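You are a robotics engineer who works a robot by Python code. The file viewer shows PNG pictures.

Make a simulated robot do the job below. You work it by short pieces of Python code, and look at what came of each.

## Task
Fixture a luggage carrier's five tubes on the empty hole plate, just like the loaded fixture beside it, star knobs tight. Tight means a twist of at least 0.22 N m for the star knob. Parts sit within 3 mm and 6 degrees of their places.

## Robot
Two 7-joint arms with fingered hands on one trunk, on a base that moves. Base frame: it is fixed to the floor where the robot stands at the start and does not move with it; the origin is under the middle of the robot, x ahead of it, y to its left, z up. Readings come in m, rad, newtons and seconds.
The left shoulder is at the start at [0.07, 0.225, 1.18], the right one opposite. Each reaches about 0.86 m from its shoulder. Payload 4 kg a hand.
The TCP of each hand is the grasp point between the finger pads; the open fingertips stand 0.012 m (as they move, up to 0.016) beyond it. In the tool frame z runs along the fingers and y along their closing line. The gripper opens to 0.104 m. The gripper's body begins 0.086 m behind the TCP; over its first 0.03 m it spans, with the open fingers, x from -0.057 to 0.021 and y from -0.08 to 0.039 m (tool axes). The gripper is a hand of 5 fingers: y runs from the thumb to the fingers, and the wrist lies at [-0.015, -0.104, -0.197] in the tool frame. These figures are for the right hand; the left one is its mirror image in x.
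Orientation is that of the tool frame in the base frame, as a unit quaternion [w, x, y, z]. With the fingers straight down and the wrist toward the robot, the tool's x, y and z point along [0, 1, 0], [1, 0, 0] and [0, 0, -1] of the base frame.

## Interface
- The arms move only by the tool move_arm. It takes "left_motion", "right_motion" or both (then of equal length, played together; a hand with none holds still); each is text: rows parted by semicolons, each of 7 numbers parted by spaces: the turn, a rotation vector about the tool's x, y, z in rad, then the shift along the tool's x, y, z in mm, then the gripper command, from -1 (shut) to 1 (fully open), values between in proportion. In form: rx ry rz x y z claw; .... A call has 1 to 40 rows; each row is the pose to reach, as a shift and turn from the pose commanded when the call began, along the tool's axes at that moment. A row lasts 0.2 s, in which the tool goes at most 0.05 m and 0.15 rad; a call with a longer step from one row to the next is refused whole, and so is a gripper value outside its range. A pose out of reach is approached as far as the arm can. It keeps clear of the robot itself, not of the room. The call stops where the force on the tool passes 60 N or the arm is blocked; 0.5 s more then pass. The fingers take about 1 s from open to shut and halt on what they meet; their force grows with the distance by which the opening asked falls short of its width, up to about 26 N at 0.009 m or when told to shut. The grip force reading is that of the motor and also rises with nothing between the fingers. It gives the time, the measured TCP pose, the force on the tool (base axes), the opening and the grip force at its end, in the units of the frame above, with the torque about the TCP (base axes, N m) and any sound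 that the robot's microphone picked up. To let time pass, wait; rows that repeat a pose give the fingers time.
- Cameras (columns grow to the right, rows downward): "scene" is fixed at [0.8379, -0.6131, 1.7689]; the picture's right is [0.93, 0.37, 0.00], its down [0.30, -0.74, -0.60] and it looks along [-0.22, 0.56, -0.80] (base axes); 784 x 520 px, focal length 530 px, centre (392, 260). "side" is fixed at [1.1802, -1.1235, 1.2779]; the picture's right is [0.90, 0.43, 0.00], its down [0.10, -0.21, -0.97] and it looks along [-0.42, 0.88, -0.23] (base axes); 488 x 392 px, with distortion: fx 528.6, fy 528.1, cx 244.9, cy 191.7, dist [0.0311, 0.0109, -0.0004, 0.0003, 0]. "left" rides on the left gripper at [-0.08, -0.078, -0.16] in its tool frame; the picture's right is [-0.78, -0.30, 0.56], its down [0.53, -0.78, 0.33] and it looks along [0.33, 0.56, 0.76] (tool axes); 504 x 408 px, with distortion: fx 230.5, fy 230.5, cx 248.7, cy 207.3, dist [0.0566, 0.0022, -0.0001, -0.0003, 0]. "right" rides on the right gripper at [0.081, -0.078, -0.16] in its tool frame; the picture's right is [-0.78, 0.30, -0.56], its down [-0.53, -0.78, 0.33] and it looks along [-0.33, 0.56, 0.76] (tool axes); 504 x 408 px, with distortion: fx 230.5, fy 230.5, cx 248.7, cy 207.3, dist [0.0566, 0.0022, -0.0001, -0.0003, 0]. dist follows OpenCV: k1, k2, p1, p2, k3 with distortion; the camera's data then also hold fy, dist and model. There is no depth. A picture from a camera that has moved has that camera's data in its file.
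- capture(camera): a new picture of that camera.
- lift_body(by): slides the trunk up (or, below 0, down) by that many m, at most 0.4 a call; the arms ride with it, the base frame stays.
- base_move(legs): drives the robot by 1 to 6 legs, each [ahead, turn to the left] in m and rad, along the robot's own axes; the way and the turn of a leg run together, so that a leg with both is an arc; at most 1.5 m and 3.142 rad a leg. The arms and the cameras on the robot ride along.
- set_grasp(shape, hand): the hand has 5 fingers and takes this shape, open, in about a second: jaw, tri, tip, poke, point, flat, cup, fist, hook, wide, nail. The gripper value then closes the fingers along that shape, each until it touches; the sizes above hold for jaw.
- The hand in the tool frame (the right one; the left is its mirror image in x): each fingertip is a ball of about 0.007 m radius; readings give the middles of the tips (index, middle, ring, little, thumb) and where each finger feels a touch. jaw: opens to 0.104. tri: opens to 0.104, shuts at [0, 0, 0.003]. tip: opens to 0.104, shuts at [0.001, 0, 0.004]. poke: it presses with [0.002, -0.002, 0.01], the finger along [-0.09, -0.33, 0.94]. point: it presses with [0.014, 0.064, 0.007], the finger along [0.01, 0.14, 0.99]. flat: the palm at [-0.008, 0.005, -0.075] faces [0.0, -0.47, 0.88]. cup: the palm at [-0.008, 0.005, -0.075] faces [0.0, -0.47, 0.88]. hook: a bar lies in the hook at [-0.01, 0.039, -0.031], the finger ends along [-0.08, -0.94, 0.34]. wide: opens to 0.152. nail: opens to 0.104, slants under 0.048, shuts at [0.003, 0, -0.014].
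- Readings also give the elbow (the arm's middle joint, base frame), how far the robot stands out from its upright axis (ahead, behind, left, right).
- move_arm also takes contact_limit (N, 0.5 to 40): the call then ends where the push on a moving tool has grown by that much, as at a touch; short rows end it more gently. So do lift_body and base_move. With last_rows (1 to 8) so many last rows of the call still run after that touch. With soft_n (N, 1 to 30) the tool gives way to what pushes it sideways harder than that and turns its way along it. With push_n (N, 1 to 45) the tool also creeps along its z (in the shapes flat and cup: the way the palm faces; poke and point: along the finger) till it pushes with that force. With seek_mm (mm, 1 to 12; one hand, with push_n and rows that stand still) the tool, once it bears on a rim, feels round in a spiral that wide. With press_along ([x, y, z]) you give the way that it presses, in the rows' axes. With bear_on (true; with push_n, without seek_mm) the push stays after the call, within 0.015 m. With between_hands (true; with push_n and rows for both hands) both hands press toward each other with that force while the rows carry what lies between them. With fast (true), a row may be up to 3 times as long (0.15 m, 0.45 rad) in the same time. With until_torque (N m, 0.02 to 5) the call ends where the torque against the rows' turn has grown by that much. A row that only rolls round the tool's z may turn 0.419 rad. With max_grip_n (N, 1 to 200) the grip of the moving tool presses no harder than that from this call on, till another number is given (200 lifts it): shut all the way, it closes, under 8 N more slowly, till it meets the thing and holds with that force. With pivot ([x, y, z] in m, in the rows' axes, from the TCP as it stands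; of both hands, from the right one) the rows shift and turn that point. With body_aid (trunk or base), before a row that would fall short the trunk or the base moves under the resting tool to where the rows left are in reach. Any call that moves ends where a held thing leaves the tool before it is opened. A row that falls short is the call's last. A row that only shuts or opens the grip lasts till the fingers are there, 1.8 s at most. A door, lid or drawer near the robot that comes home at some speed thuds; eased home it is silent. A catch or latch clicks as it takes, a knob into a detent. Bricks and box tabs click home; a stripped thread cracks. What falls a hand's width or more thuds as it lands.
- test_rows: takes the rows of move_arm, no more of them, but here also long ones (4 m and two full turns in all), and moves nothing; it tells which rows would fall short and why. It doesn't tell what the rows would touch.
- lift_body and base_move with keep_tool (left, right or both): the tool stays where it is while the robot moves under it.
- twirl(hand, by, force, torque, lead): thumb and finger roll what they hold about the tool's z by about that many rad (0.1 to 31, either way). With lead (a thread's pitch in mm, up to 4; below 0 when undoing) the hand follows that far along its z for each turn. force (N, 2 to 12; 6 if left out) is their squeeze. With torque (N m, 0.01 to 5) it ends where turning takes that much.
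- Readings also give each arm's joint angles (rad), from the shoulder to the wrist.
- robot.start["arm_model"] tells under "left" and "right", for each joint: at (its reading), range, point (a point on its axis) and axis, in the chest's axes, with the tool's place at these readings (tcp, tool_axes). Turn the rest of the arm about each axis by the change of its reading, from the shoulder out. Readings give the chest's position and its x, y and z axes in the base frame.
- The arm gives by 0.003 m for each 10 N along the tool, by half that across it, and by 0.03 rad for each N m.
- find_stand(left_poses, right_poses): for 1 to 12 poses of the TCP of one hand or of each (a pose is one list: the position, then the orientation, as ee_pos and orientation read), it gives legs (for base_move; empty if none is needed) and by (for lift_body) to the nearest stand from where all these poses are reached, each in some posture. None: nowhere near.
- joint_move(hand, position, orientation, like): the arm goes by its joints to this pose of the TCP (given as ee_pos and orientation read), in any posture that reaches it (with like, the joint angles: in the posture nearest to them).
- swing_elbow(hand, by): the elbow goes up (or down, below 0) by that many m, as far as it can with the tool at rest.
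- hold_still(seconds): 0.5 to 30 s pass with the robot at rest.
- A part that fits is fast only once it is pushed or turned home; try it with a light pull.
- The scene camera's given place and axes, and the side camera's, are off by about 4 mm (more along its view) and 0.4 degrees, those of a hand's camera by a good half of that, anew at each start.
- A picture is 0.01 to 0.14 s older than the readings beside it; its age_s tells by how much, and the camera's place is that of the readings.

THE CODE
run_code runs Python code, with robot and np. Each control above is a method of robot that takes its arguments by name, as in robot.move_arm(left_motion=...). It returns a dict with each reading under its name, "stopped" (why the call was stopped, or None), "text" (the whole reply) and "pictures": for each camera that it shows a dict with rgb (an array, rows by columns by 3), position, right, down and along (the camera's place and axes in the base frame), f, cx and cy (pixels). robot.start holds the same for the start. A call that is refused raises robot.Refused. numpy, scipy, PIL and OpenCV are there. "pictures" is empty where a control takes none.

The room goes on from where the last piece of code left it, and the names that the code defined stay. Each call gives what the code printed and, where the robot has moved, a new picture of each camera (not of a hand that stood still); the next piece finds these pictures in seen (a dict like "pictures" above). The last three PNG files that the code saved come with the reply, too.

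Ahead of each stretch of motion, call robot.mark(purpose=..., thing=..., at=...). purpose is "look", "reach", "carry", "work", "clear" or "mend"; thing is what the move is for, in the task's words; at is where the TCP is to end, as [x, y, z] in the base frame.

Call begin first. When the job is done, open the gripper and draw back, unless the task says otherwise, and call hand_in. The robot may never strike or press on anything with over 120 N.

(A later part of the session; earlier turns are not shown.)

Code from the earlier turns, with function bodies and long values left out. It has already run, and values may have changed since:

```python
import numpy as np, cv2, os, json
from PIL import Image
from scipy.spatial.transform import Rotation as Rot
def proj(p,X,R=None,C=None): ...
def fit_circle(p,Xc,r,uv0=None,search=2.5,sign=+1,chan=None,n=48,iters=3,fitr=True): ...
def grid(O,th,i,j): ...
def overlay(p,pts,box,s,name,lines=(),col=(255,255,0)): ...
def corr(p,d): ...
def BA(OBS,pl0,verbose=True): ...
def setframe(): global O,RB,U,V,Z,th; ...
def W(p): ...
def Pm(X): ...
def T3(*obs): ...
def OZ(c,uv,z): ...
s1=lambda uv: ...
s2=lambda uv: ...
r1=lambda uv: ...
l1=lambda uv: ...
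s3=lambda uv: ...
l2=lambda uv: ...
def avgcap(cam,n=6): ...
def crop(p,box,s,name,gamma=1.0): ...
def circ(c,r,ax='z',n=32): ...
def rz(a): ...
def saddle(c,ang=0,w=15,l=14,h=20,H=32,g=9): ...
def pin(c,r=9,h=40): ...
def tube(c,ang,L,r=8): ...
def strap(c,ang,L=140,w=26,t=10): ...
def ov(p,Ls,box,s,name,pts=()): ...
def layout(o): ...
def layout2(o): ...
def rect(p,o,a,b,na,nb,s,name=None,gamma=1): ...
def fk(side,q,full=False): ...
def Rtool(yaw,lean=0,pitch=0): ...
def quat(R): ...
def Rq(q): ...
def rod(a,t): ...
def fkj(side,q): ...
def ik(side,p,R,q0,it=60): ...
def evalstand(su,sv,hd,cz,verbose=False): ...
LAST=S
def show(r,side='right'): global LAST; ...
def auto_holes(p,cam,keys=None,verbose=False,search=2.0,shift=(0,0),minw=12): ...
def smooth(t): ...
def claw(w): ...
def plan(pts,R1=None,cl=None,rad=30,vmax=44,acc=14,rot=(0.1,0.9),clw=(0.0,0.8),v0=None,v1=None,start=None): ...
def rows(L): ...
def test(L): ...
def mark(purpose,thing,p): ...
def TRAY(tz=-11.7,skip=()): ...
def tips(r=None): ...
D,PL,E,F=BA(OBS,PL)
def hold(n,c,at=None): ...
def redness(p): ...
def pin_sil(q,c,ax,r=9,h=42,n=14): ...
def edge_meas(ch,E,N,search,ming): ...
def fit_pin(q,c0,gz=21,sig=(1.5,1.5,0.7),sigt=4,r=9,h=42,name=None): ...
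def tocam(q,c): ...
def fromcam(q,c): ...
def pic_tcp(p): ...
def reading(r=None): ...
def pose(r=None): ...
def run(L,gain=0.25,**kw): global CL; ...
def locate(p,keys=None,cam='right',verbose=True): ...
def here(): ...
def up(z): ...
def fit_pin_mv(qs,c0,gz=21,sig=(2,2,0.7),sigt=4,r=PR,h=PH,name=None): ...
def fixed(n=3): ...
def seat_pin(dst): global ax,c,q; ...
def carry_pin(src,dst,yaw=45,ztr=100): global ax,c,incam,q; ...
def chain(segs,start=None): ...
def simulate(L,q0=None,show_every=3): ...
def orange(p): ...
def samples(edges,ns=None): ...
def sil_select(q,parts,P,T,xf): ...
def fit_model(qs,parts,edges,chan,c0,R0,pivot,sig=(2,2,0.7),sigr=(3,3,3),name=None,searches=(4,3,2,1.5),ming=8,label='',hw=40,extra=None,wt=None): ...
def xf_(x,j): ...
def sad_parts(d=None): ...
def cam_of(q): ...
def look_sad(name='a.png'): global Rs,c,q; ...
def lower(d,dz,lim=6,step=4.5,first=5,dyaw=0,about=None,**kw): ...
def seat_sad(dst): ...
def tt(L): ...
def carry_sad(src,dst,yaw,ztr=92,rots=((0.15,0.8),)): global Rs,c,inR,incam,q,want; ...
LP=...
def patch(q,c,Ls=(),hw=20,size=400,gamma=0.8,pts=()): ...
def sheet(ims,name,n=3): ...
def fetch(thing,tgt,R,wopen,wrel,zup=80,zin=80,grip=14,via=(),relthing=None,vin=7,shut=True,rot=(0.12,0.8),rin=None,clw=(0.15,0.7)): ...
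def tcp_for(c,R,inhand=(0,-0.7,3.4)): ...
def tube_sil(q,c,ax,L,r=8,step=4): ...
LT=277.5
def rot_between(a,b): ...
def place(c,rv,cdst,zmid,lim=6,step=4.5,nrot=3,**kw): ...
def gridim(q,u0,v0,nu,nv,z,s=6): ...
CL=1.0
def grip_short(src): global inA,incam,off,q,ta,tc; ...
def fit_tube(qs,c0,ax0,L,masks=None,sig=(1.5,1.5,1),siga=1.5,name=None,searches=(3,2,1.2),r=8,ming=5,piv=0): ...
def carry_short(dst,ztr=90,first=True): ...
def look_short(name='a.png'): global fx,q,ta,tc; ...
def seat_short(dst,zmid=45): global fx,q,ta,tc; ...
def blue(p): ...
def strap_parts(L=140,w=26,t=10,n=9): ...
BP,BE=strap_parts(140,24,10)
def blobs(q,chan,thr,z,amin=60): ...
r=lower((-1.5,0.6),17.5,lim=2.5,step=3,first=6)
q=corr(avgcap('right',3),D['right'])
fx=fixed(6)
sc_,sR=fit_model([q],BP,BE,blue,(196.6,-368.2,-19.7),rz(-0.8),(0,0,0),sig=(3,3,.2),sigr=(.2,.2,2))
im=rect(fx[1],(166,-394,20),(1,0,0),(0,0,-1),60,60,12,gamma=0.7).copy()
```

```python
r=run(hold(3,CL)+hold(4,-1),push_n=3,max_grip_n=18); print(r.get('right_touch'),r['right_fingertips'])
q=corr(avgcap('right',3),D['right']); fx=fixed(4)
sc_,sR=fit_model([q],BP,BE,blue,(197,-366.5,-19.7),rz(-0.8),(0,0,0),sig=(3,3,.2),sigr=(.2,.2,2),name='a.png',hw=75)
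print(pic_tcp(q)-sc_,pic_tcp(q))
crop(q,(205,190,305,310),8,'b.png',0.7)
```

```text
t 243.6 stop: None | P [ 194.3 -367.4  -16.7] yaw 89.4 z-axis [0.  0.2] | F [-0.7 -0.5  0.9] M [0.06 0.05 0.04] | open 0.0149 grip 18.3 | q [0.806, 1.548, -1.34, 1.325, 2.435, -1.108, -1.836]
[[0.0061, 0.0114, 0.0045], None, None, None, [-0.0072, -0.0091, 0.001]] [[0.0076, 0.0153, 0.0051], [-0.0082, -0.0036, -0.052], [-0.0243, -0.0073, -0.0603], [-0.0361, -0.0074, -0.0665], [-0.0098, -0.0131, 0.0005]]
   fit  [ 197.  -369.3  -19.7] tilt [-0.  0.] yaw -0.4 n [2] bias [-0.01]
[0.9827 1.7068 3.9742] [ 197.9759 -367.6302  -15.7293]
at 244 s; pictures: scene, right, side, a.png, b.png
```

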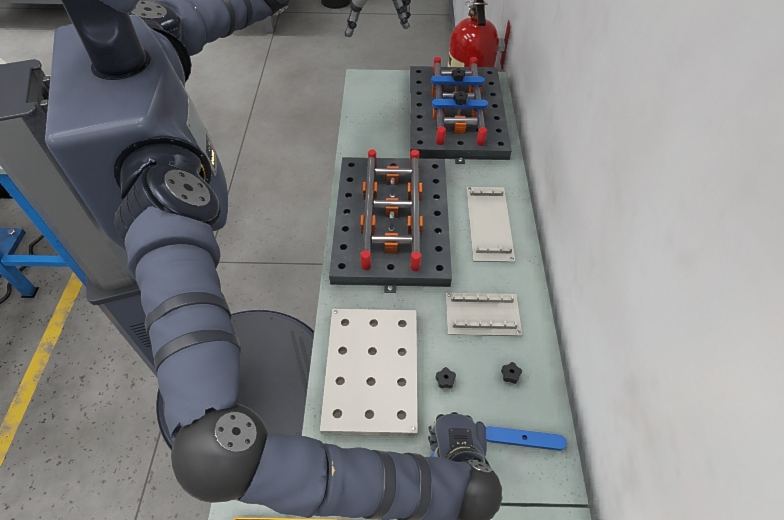

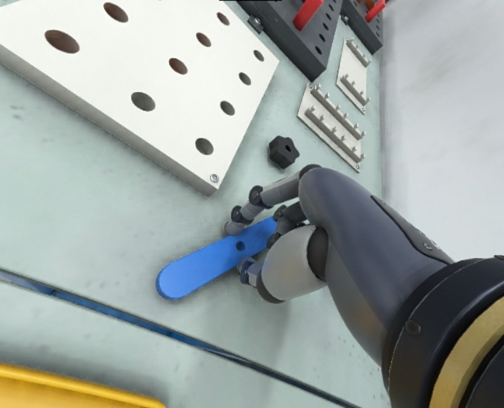

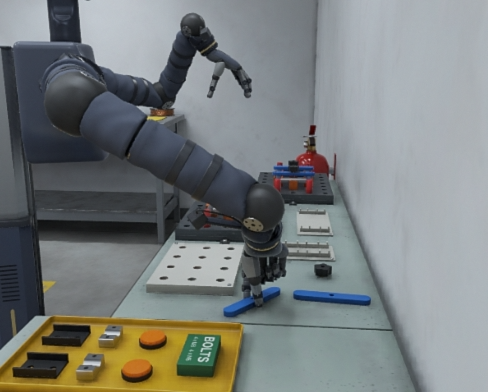

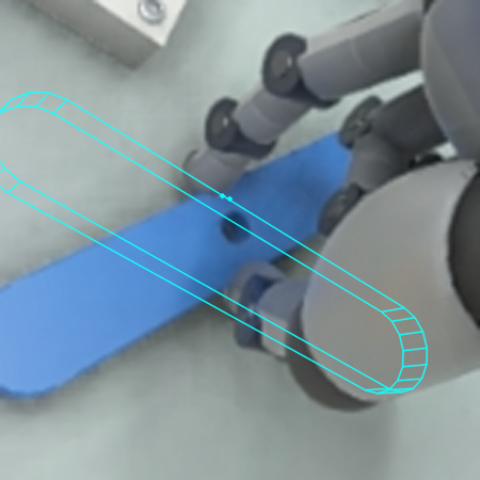

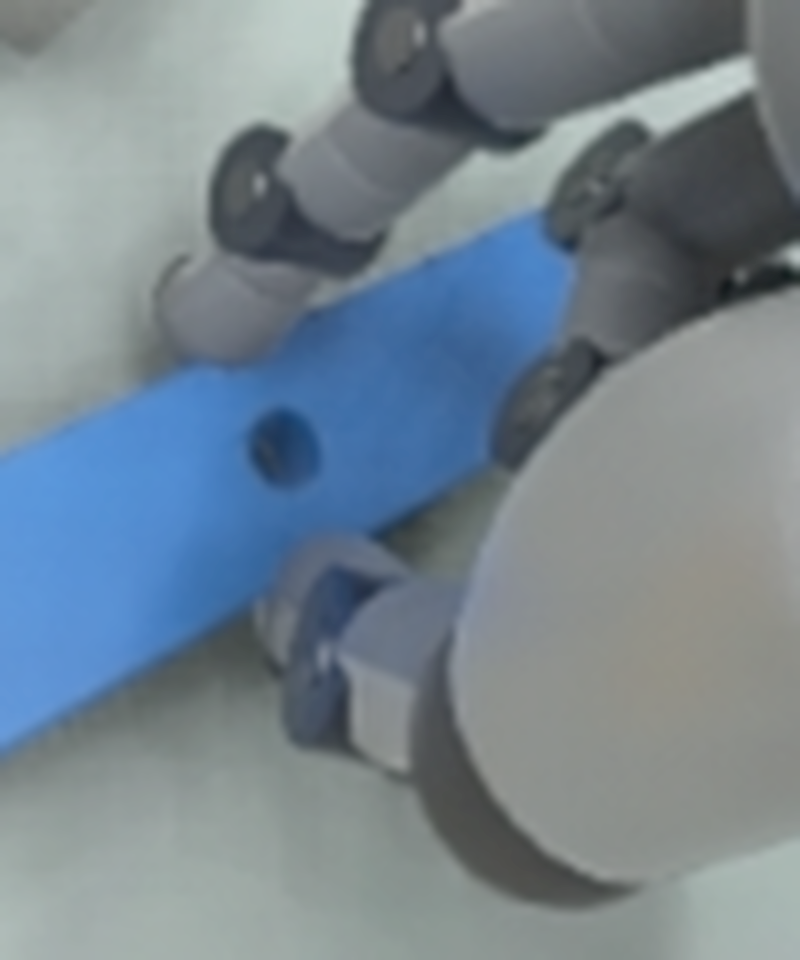

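```python
mark('mend','blue strap',here())
r=run(hold(6,-1),max_grip_n=4,gain=0); print(r.get('right_touch'),r['right_fingertips'])
q=corr(avgcap('right',3),D['right']); fx=fixed(4)
crop(q,(140,170,320,320),6,'b.png',0.7); crop(fx[1],(205,250,385,330),6,'a.png',0.7)
```

```text
t 245.2 stop: None | P [ 194.7 -367.6  -16.5] yaw 89.2 z-axis [0.2 0.2] | F [-0.3 -0.3  1.2] M [ 0.01  0.01 -0.02] | open 0.0173 grip 5.2 | q [0.806, 1.55, -1.339, 1.326, 2.433, -1.107, -1.834]
   read-cmd [ 0.4 -0.1  0.2] [-0.15 -0.11 -0.03]
[[0.0002, 0.0126, 0.0072], None, None, None, [0.0019, -0.0128, 0.0037]] [[0.0, 0.0162, 0.0043], [-0.0084, -0.0031, -0.0563], [-0.0247, -0.0055, -0.0633], [-0.0366, -0.0058, -0.0692], [0.0032, -0.0179, 0.0032]]
at 245 s; pictures: scene, side, b.png, a.png
```

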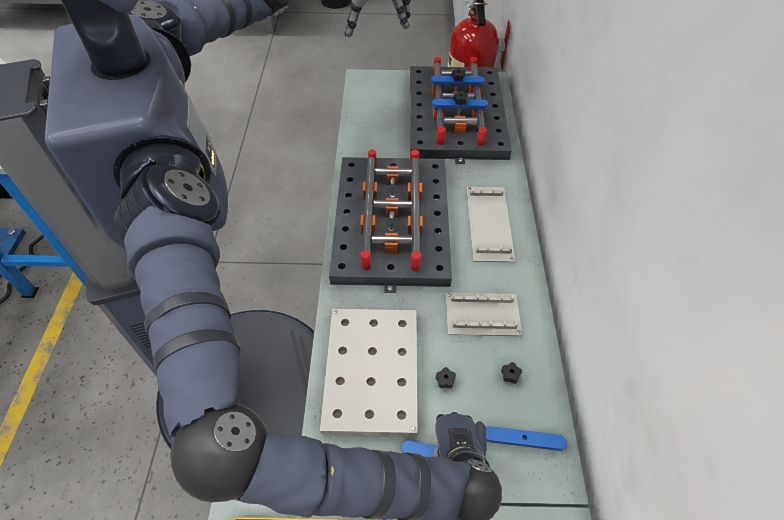

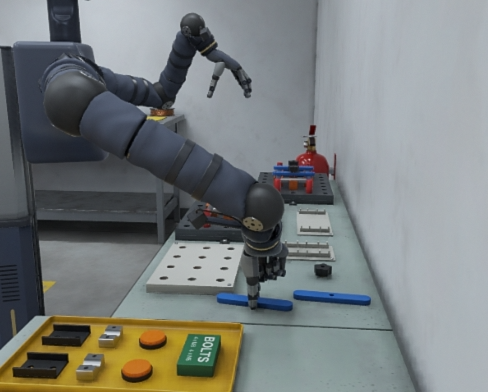

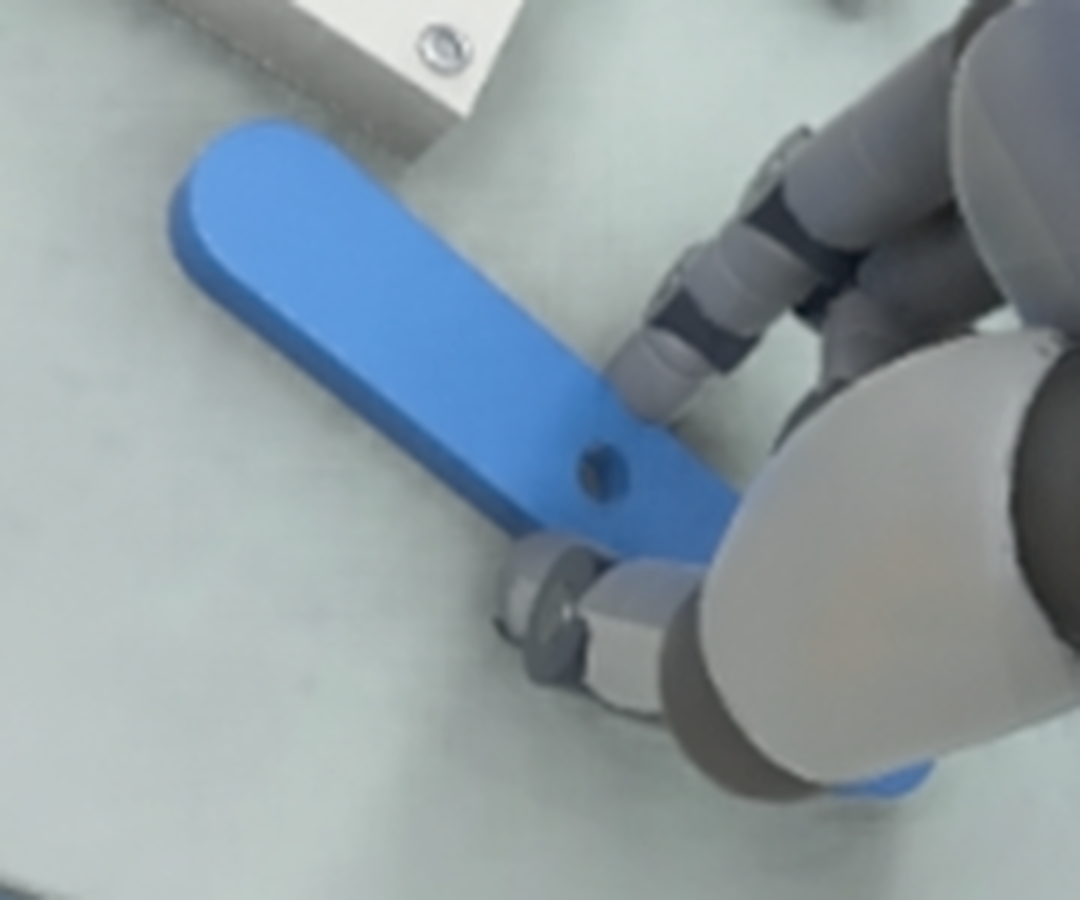

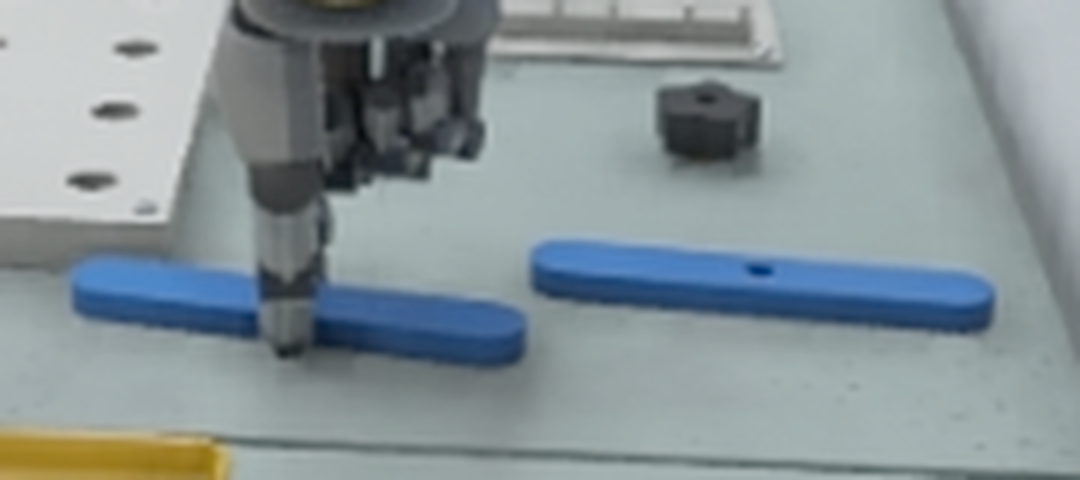

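```python
run(hold(1,claw(40)),max_grip_n=12,gain=0)
run(plan([up(12)],vmax=20,acc=10))
r=show(robot.set_grasp(shape='tri',hand='right')); CL=1.0; print(r['right_fingertips'])
q=corr(avgcap('right',3),D['right']); fx=fixed(4)
sc2,sR2=fit_model([fx[1]],BP,BE,blue,(195,-368,-19.7),rz(-11),(0,0,0),sig=(8,8,.1),sigr=(.2,.2,5),searches=(1.5,)*6,name='c.png',hw=110)
sc_,sR=fit_model([q],BP,BE,blue,sc2,sR2,(0,0,0),sig=(4,4,.1),sigr=(.2,.2,3),name='a.png',hw=75,searches=(6,4,3,2,1.5))
print(pic_tcp(q),here())
```

```text
t 246.7 stop: None | P [ 195.6 -366.6  -17.9] yaw 89.2 z-axis [0.1 0.1] | F [-0.6 -0.4  0.1] M [-0.01 -0.04 -0.01] | open 0.0433 grip 9.2 | q [0.806, 1.548, -1.339, 1.326, 2.433, -1.107, -1.834]
   read-cmd [ 1.3  0.8 -1.2] [-0.04 -0.09 -0.03]
t 248.0 stop: None | P [ 195.7 -368.    11.9] yaw 89.2 z-axis [0.1 0.1] | F [-0.5  1.3 -0.4] M [ 0.02 -0.02  0.02] | open 0.0402 grip 0.1 | q [0.833, 1.593, -1.3, 1.372, 2.405, -1.148, -1.78]
   read-cmd [ 1.4 -0.5 -0.1] [-0.04 -0.09 -0.03]
t 248.9 stop: None | P [ 195.8 -368.1   11.8] yaw 89.2 z-axis [0.2 0.2] | F [-0.7  0.2 -0.1] M [-0.02  0.01  0.04] | open 0.0948 grip 0.1 | q [0.833, 1.593, -1.302, 1.37, 2.405, -1.148, -1.78]
[[0.0082, 0.0564, 0.0038], [-0.0091, 0.052, 0.0036], [-0.0252, -0.0072, -0.0552], [-0.0362, -0.0086, -0.0627], [0.0004, -0.058, 0.0025]]
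   fit  [ 194.2 -366.   -19.7] tilt [0.1 0. ] yaw -7.7 n [142] bias [-0.32]
   fit  [ 196.2 -365.9  -19.7] tilt [0.1 0. ] yaw -8.1 n [4] bias [-0.01]
[ 198.3652 -368.537    12.1659] [ 194.6945 -367.5649   11.9672]
at 255 s; pictures: scene, right, side, c.png, a.png
```

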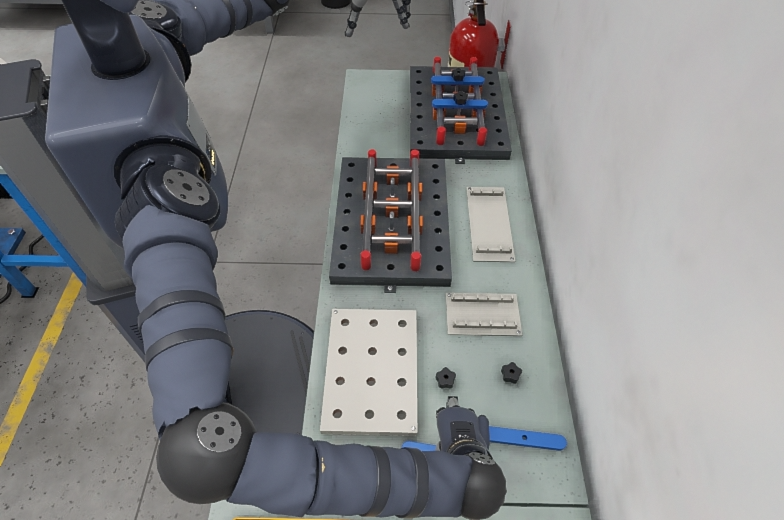

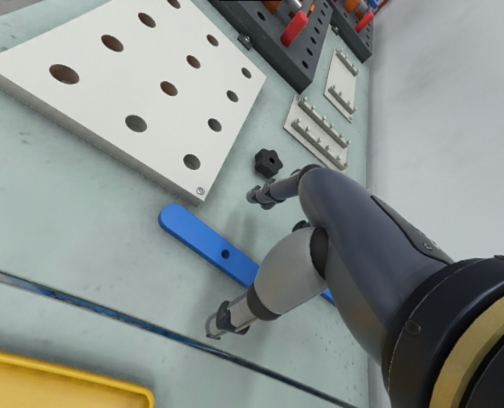

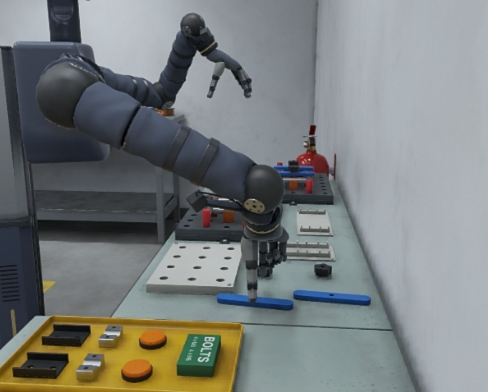

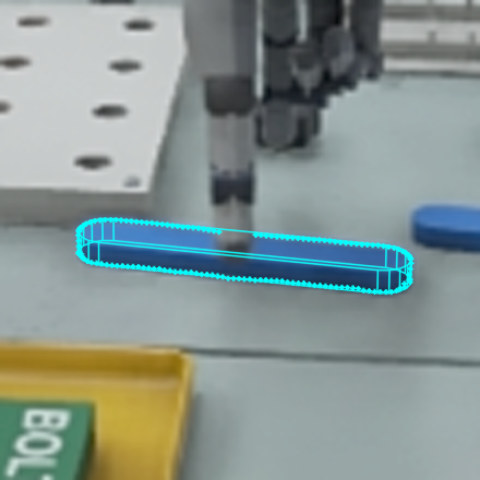

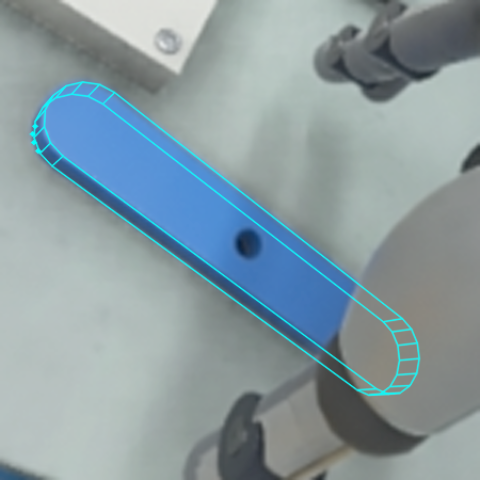

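```python
def sil_select(q,parts,P,T,xf):
    qn=dict(q); qn['dist']=np.zeros(5)
    hulls=[cv2.convexHull(proj(qn,W(xf(v))).astype(np.float32)) for v in parts]
    def en(q_):
        E=proj(q_,W(xf(P))); t=proj(q_,W(xf(P+T*0.1)))-E; N=np.c_[t[:,1],-t[:,0]]; return E,N/(np.linalg.norm(N,axis=1)[:,None]+1e-12)
    En,Nn=en(qn); E,N=en(q)
    ins=lambda X:np.array([max(cv2.pointPolygonTest(h,(float(x),float(y)),False) for h in hulls)>0 for x,y in X])
    a,b=ins(En+0.15*Nn),ins(En-0.15*Nn); N[a]*=-1; Nn[a]*=-1; ok=(a!=b)&~ins(En+1.5*Nn)
    H_,W_=q['rgb'].shape[:2]; ok&=(E[:,0]>4)&(E[:,0]<W_-4)&(E[:,1]>4)&(E[:,1]<H_-4)
    return np.where(ok)[0],E[ok],N[ok]
sc_,sR=fit_model([q],BP,BE,blue,sc_,sR,(0,0,0),sig=(4,4,.1),sigr=(.2,.2,3),searches=(3,2,1.5))
f=fit_circle(q,W(sc_),0.0045,chan=q['rgb'][...,2].astype(float)); hole=OZ(q,f[0],-19.7)[0]; print(f,hole)
yaw=90+np.degrees(np.arctan2(sR[1,0],sR[0,0]))
d=hole-pic_tcp(q)+[2.3,-1,0]; print(d)
mark('reach','blue strap on the bench',(here()[0]+d[0],here()[1]+d[1],-17))
h=here()+[d[0],d[1],0]; p0,R0=pose(); R1=Rtool(yaw); rv=Rot.from_matrix(R0.T@R1).as_rotvec(); L=[]
for k,z in enumerate([9,5.5,2,-2,-6,-10,-13,-15,-17,-18.5,-20]):
    f_=min(1,(k+1)/4); L.append((W(here()+[d[0]*f_,d[1]*f_,z-here()[2]]),R0@Rot.from_rotvec(rv*f_).as_matrix(),1+(claw(36)-1)*min(1,(k+1)/4)))
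r=run(L,contact_limit=2.5); print(r.get('right_touch'),r['right_fingertips'])
```

```text
fit  [ 195.5 -365.5  -19.7] tilt [0.1 0. ] yaw -7.6 n [103] bias [-0.31]
(array([225.2306, 253.708 ]), np.float64(-0.17735791514957136), np.float64(0.01790397412710379), np.float64(51.82229690575335)) [ 195.6 -365.8  -19.7]
[ -0.4652   1.737  -31.8659]
t 258.2 stop: stopped in row 11 (right hand): the force on the tool changed by as much as was asked; the commanded pose now lies on the row's line, as far along as the tool got | P [ 195.7 -366.4  -17.7] yaw 82.4 z-axis [-0.1  0.1] | F [-0.3 -0.1 -0.5] M [-0.04  0.    0.  ] | open 0.0348 grip 0.2 | q [0.782, 1.585, -1.344, 1.381, 2.468, -1.007, -1.754]
[None, None, None, None, [0.0042, -0.0288, 0.0117]] [[0.0082, 0.025, 0.0038], [-0.0089, 0.0256, 0.0043], [-0.0252, -0.0072, -0.0552], [-0.0353, -0.0078, -0.0611], [-0.0001, -0.0254, 0.0028]]
at 258 s; pictures: scene, right, side
```

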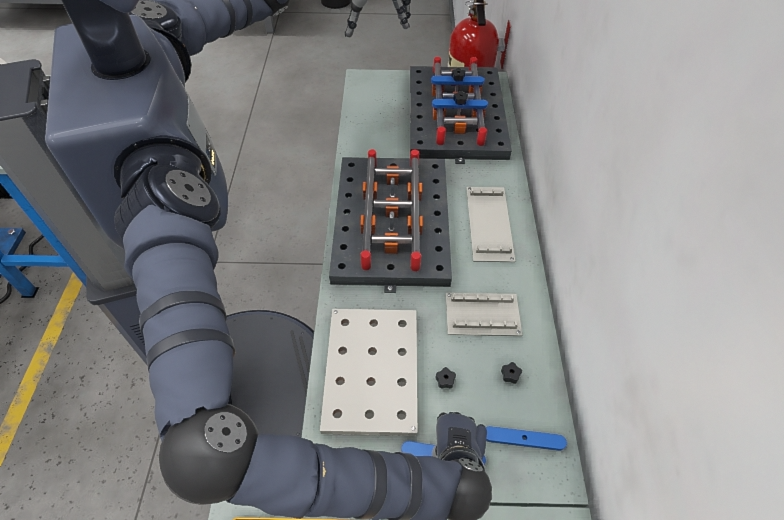

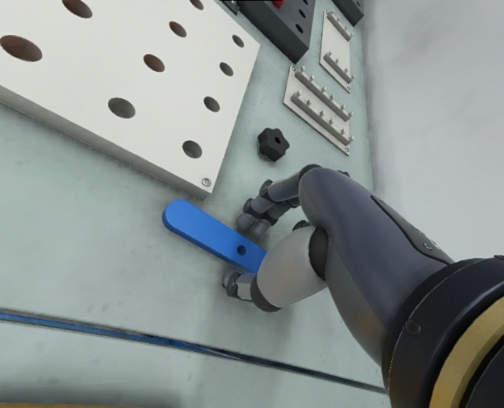

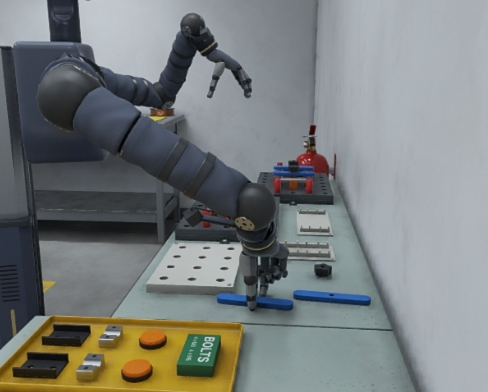

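```python
at=(W(here()+[0,0,-0.4]),pose()[1])
r=run(hold(1,CL,at)+hold(4,-1,at),max_grip_n=12,gain=0.2); print(r.get('right_touch'),r['right_fingertips'])
def strap_hole(q,c,R):
    f=fit_circle(q,W(c),0.0045,chan=q['rgb'][...,2].astype(float),search=2.5)
    return OZ(q,f[0],c[2])[0],f
q=corr(avgcap('right',3),D['right'])
sc_,sR=fit_model([q],BP,BE,blue,sc_,sR,(0,0,0),sig=(4,4,.1),sigr=(1,.2,3),searches=(5,3,2,1.5),name='a.png',hw=90)
print(strap_hole(q,sc_,sR),pic_tcp(q))
```

```text
t 260.2 stop: None | P [ 195.7 -366.4  -17.9] yaw 82.4 z-axis [-0.1  0.1] | F [ 0.1 -0.1  1. ] M [-0.03 -0.01 -0.02] | open 0.0188 grip 11.6 | q [0.782, 1.585, -1.346, 1.381, 2.47, -1.005, -1.756]
   read-cmd [0.  0.  0.2] [-0.13  0.1  -0.01]
[[0.0095, 0.0113, 0.0037], [-0.0087, 0.0106, 0.0042], None, None, [0.0014, -0.0135, 0.0035]] [[0.0083, 0.0163, 0.0042], [-0.0095, 0.0159, 0.0038], [-0.0237, -0.0068, -0.0633], [-0.0361, -0.0073, -0.0686], [0.0003, -0.0178, 0.0034]]
   fit  [ 196.  -366.   -19.7] tilt [0.1 0.5] yaw -7.6 n [77] bias [-0.23]
(array([ 195.9, -366.3,  -19.7]), (array([241.285 , 249.8287]), np.float64(-0.1516636448984093), np.float64(0.09747229900045969), np.float64(28.638226950471957))) [ 197.9726 -367.4767  -16.4198]
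at 260 s; pictures: scene, right, side, a.png
```

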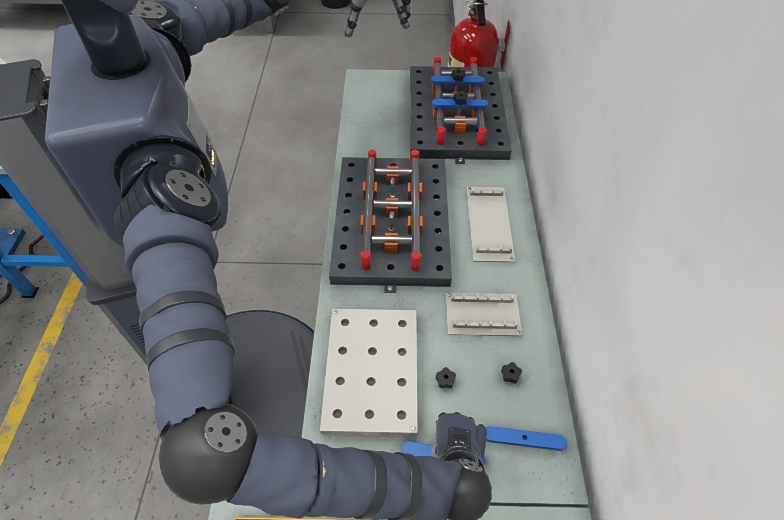

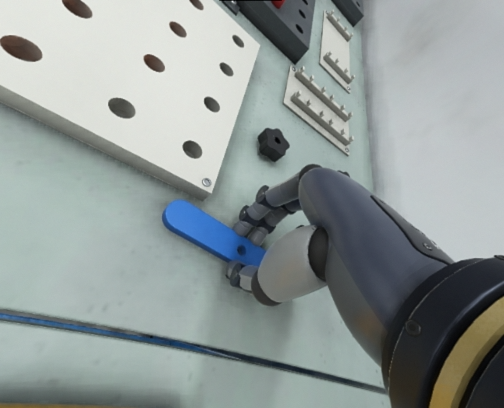

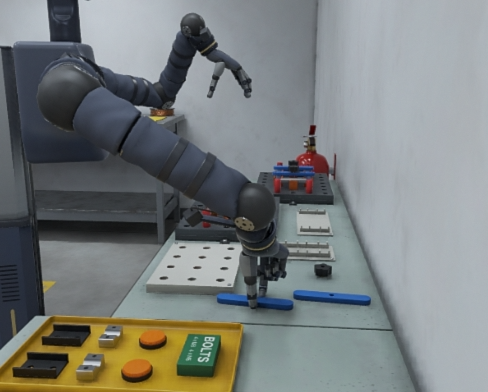

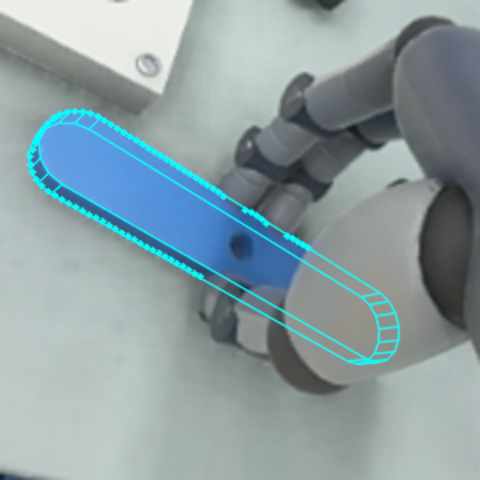

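```python
incam=tocam(q,sc_); inR=cam_of(q)@sR; offT=(RB.T@pose()[1]).T@(np.array([195.6,-366.2,-19.7])-here()); print(offT)
mark('carry','blue strap onto the far stud',(100,200,48))
r=run(plan([up(0)],v0=4,vmax=10)); print(r.get('right_touch'),r['right_fingertips'])
q=corr(avgcap('right',3),D['right']); c0=fromcam(q,incam); print(c0)
sc_,sR=fit_model([q],BP,BE,blue,c0,cam_of(q).T@inR,(0,0,0),sig=(1,1,.3),sigr=(2,2,2),name='a.png',hw=90)
crop(avgcap('side',3),(205,250,385,330),6,'b.png',0.7)
```

```text
[0.1082 0.2255 1.609 ]
t 261.3 stop: None | P [ 195.6 -366.8    0.2] yaw 82.4 z-axis [0.  0.1] | F [-0.1  0.  -2.8] M [0.01 0.01 0.01] | open 0.018 grip 11.5 | q [0.796, 1.614, -1.321, 1.41, 2.45, -1.028, -1.721]
   read-cmd [-0.  -0.4  0.2] [-0.09 -0.03 -0.01]
[[0.0089, 0.0112, 0.0039], [-0.0089, 0.0111, 0.004], None, None, [0.0002, -0.0127, 0.0028]] [[0.0083, 0.0163, 0.0042], [-0.0095, 0.0159, 0.0038], [-0.0255, -0.0041, -0.0654], [-0.0367, -0.006, -0.0699], [0.0003, -0.0178, 0.0034]]
[ 196.2189 -366.4339   -1.7421]
   fit  [ 196.2 -366.3   -1.7] tilt [1.2 4.2] yaw -7.3 n [80] bias [-0.1]
at 261 s; pictures: scene, right, side, a.png, b.png
```

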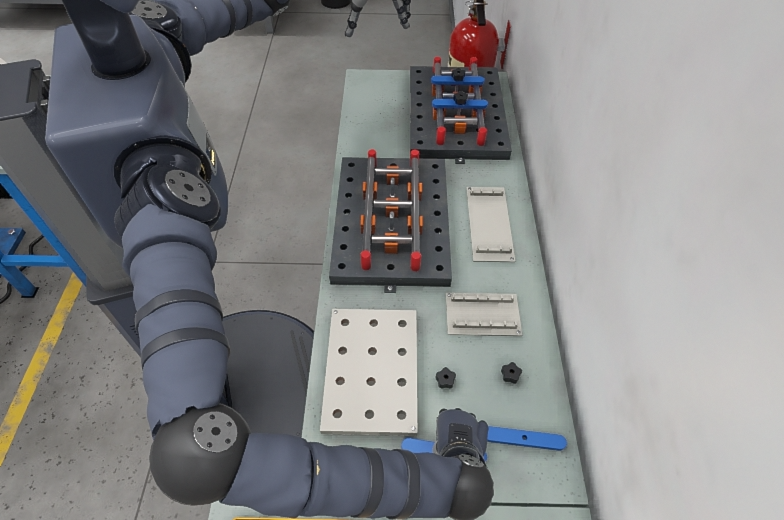

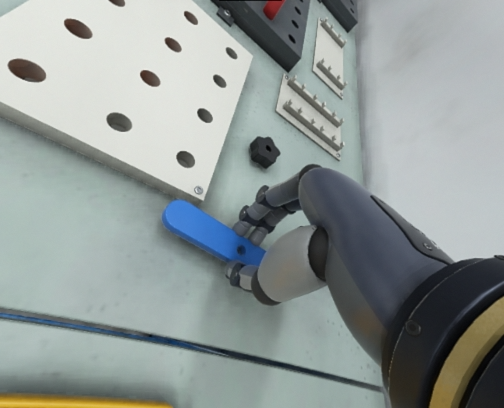

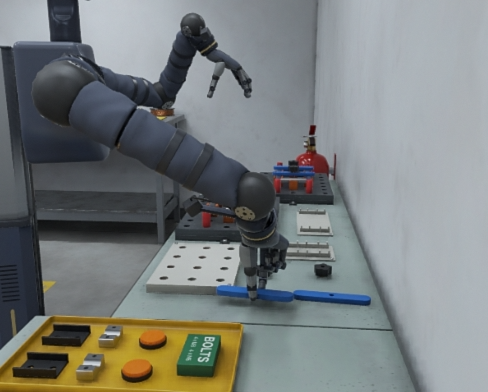

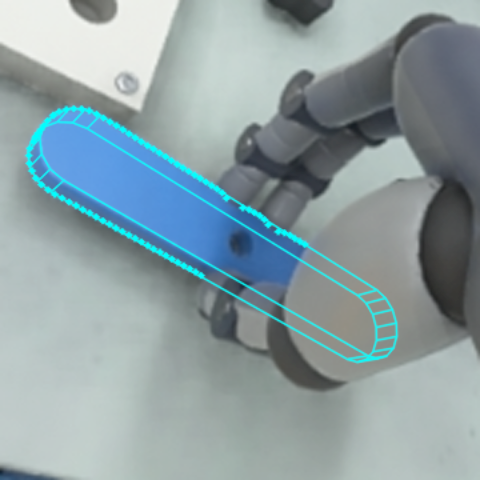

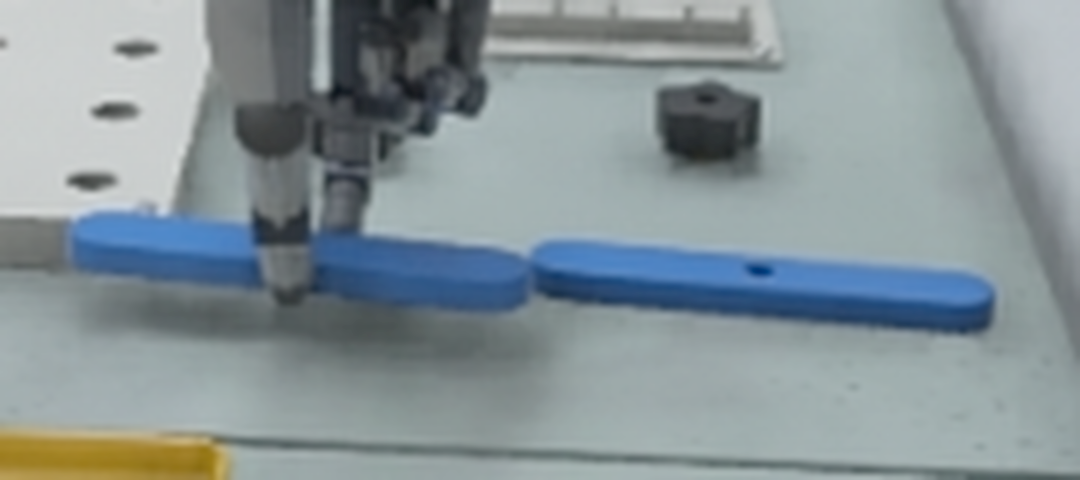

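```python
def carry_strap(dst,first=False):
    R=Rtool(90); d=np.array([dst[0],dst[1],67.5])-(RB.T@R)@offT; h=here()
    pts=[up(85) if first else (h[0],h[1]+15,85),(d[0],d[1],90),d]
    L=plan(pts,R,rad=[65,20],v0=5 if first else 8,v1=7,vmax=40,rot=(0.15,0.8)); t=tt(L); assert t.startswith('every'),t
    r=run(L); print(r.get('right_touch')); look_strap()
def look_strap(name='a.png'):
    global q,fx,sc_,sR,hole
    q=locate(avgcap('right',4)); fx=fixed(4); c0=fromcam(q,incam); print('   predicted',c0.round(1))
    sc_,sR=fit_model([q,fx[1]],BP,BE,blue,c0,cam_of(q).T@inR,(0,0,0),sig=(1,1,.3),sigr=(2,2,2),name=name,hw=90,wt=[0.3,0.6])
    hole,f=strap_hole(q,sc_,sR); print('   hole',hole,np.round(f[1:],2))
carry_strap((100,200))
stud=lambda v:[circ((100,v,52.3),3.2),circ((100,v,44),4),circ((100,v,3),7)]
sheet([patch(q,(100,200,45),stud(200),30,600),patch(q,(100,100,30),stud(100),50,600),patch(fx[1],(100,200,55),stud(200)+[np.array(e)@sR.T+sc_ for e in BE],30,600)],'b.png')
```

```text
t 265.8 stop: None | P [100.  200.9  68. ] yaw 89.9 z-axis [-0.  -0.1] | F [-0.4  0.1 -2.2] M [0.   0.01 0.01] | open 0.018 grip 12.2 | q [1.11, 0.487, -1.267, 1.85, 1.169, -1.101, 0.045]
   read-cmd [-0.1  1.2 -1.1] [0.11 0.02 0.06]
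[[0.0093, 0.011, 0.0042], [-0.0086, 0.0103, 0.004], None, None, [0.0004, -0.0132, 0.0028]]
   holes 5 rms 0.06 pic tcp [103.  198.4  69.4] -> [102.7 198.7  69.9]
   predicted [100.5 199.9  66.6]
   fit  [100.7 199.3  66.9] tilt [0.5 0.2] yaw 0.2 n [79, 128] bias [-0.04 -0.19]
   hole [100.3 199.2  66.9] [-0.15  0.18 20.18]
at 266 s; pictures: scene, right, side, a.png, b.png
```

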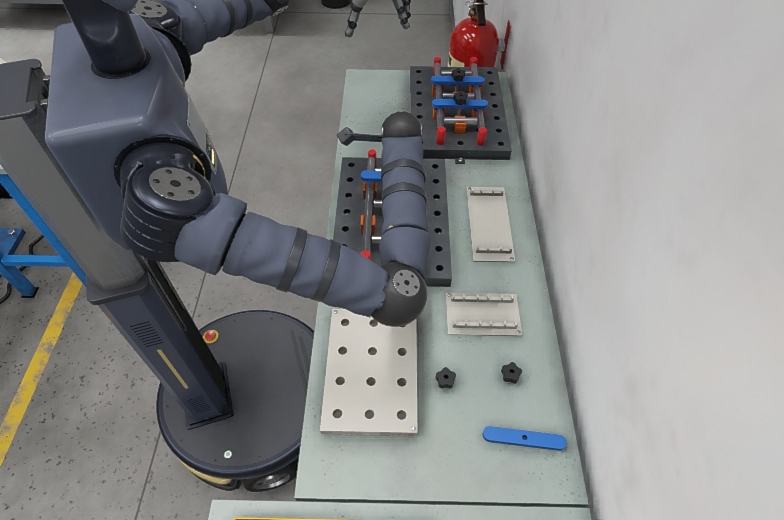

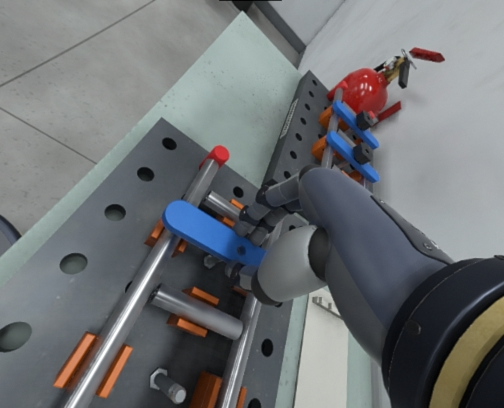

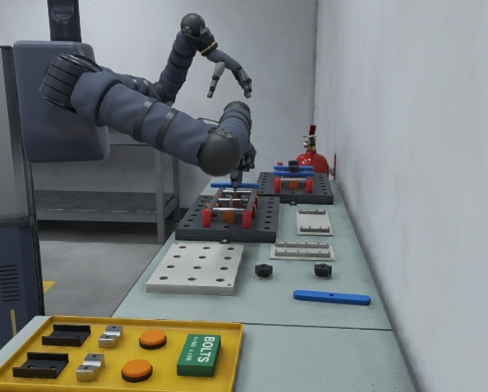

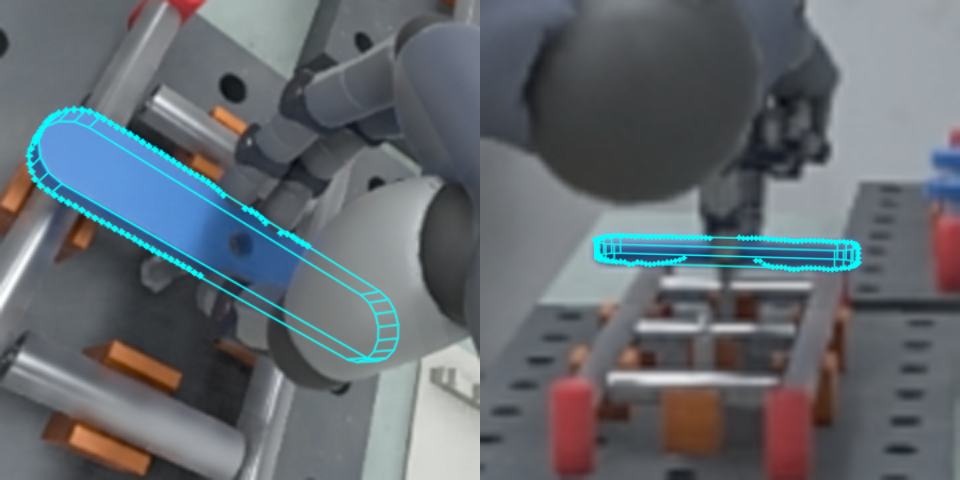

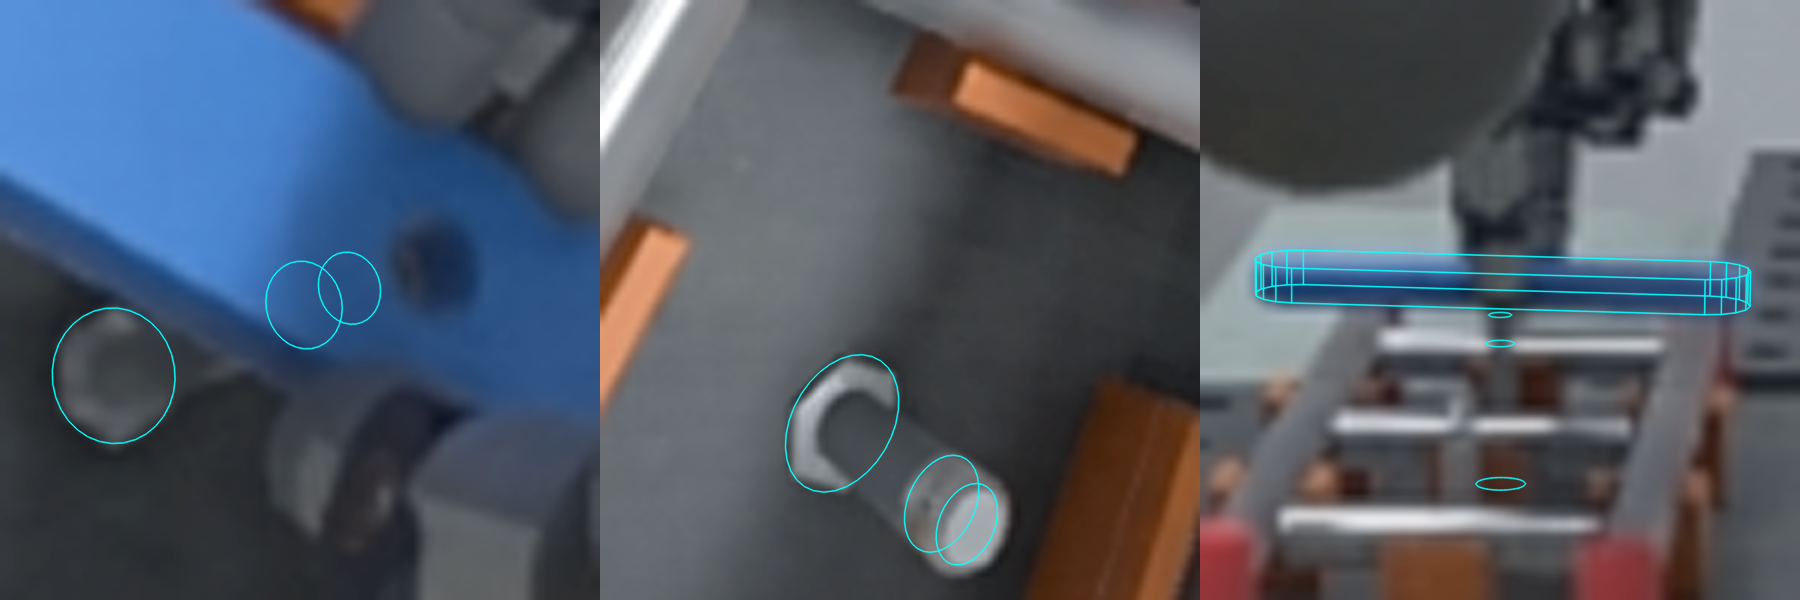

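```python
def seat_strap(dst):
    c=(sc_+hole)/2; yw=np.degrees(np.arctan2(sR[1,0],sR[0,0]))
    rv=rot_between(sR[:,2],np.array([0,0,1.]))*[0.4,1,0]+[0,0,-np.radians(yw)]
    assert np.hypot(*(c[:2]-dst))<4 and abs(yw)<8
    r=place(c,rv,(dst[0],dst[1],45.3),c[2]-1,lim=5,nrot=2,step=3.5); print(r.get('right_touch'))
    look_strap('b.png')
seat_strap((100,200))
```

```text
t 268.0 stop: stopped in row 8 (right hand): the force on the tool changed by as much as was asked; the commanded pose now lies on the row's line, as far along as the tool got | P [ 99.8 202.4  54.6] yaw 89.9 z-axis [0.6 0. ] | F [-0.4  0.  -2. ] M [ 0.01 -0.03 -0.02] | open 0.0184 grip 12.2 | q [1.084, 0.483, -1.283, 1.84, 1.134, -1.08, 0.04]
[[0.0094, 0.0108, 0.0049], [-0.008, 0.0109, 0.003], None, None, [0.0017, -0.0124, 0.0031]]
   holes 5 rms 0.05 pic tcp [103.  199.6  55.9] -> [102.5 200.   54.8]
   predicted [100.3 201.2  51.5]
   fit  [ 99.7 200.6  51.6] tilt [-1.7 -1. ] yaw -1.8 n [75, 119] bias [-0.07 -0.08]
   hole [ 99.5 201.4  51.6] [-0.68  0.41  9.94]
at 268 s; pictures: scene, right, side, b.png
```

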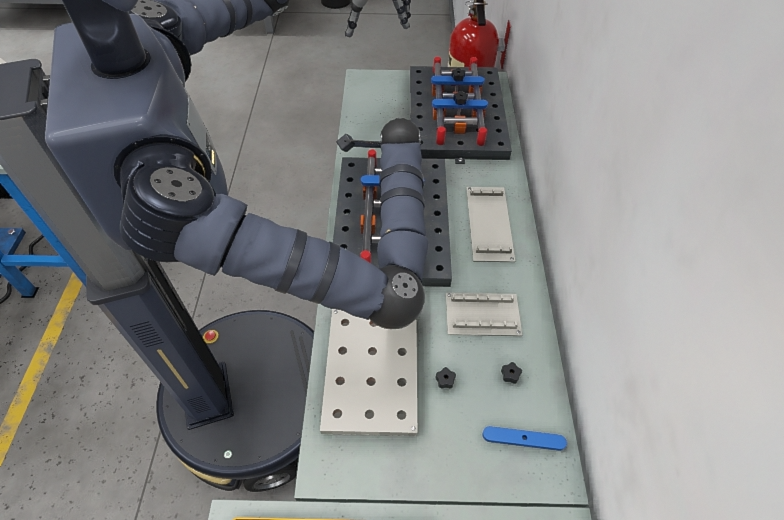

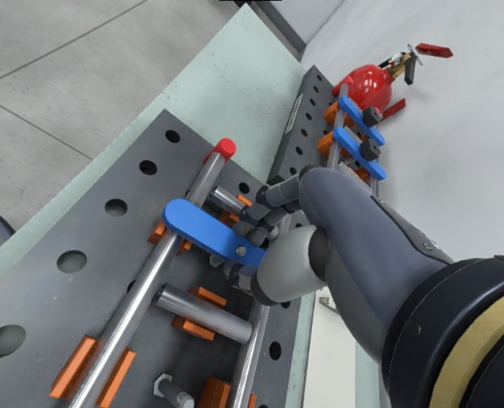

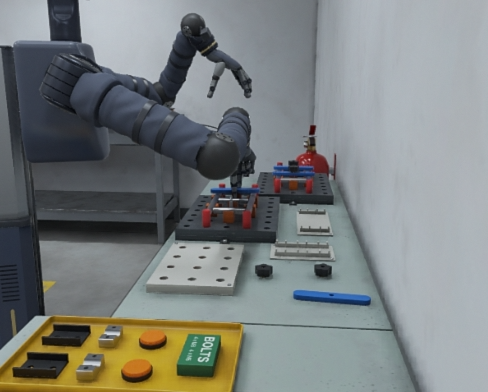

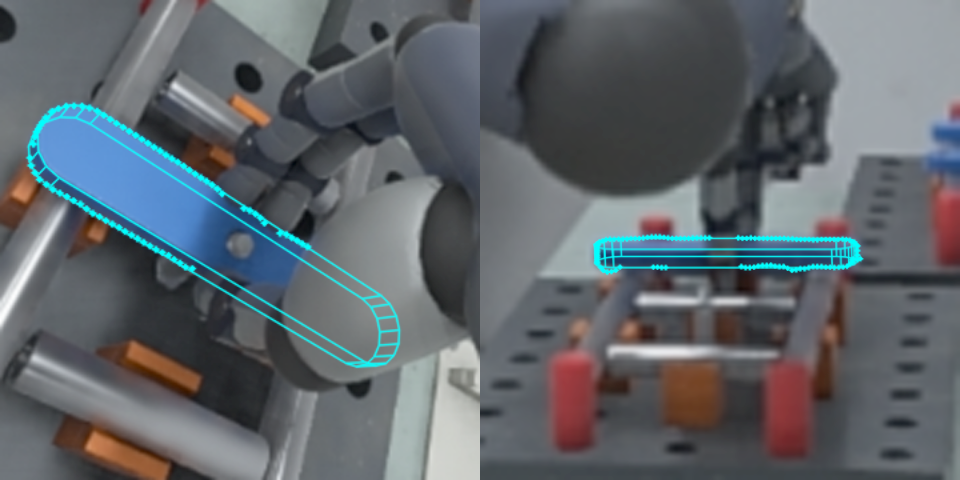

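```python
ql=corr(avgcap('left',3),D['left']); ql=locate(avgcap('left',3),cam='left',verbose=False)
fit_tube([q,ql,fx[0]],(50,150,28),(0,1,0),LT,[lambda s:(s>-100)&(s<20)|(s>75),lambda s:s>0,lambda s:(s<-20)&(s>-130)],sig=(1.5,1.5,2),siga=0.7,searches=(2,1.2))
fit_tube([q,ql,LP[0]][:2],(150,150,28),(0,1,0),LT,[lambda s:(s>-60)&(s<10),lambda s:s>0],sig=(1.5,1.5,2),siga=0.7,searches=(2,1.2))
TL=sum([tube((u,150,28),0,LT) for u in(50,150)],[])+sum([tube((101,v,28),90,80) for v in(50,150,250)],[])
ov(ql,TL+[np.array(e)@sR.T+sc_ for e in BE],(360,170,504,320),7,'a.png'); crop(fx[1],(195,160,280,230),13,'b.png',0.7); crop(q,(200,215,280,295),12,'c.png',0.7)
```

```text
tube centre [ 49.4 150.6  28.3] ends [49.8 11.9 28.7] [ 49.  289.4  27.8] n [98, 32, 51] dr 0.05
   tube centre [150.6 150.4  27.4] ends [150.6  11.6  27.7] [150.7 289.1  27.1] n [30, 47] dr 0.06
at 268 s; pictures: a.png, b.png, c.png
```

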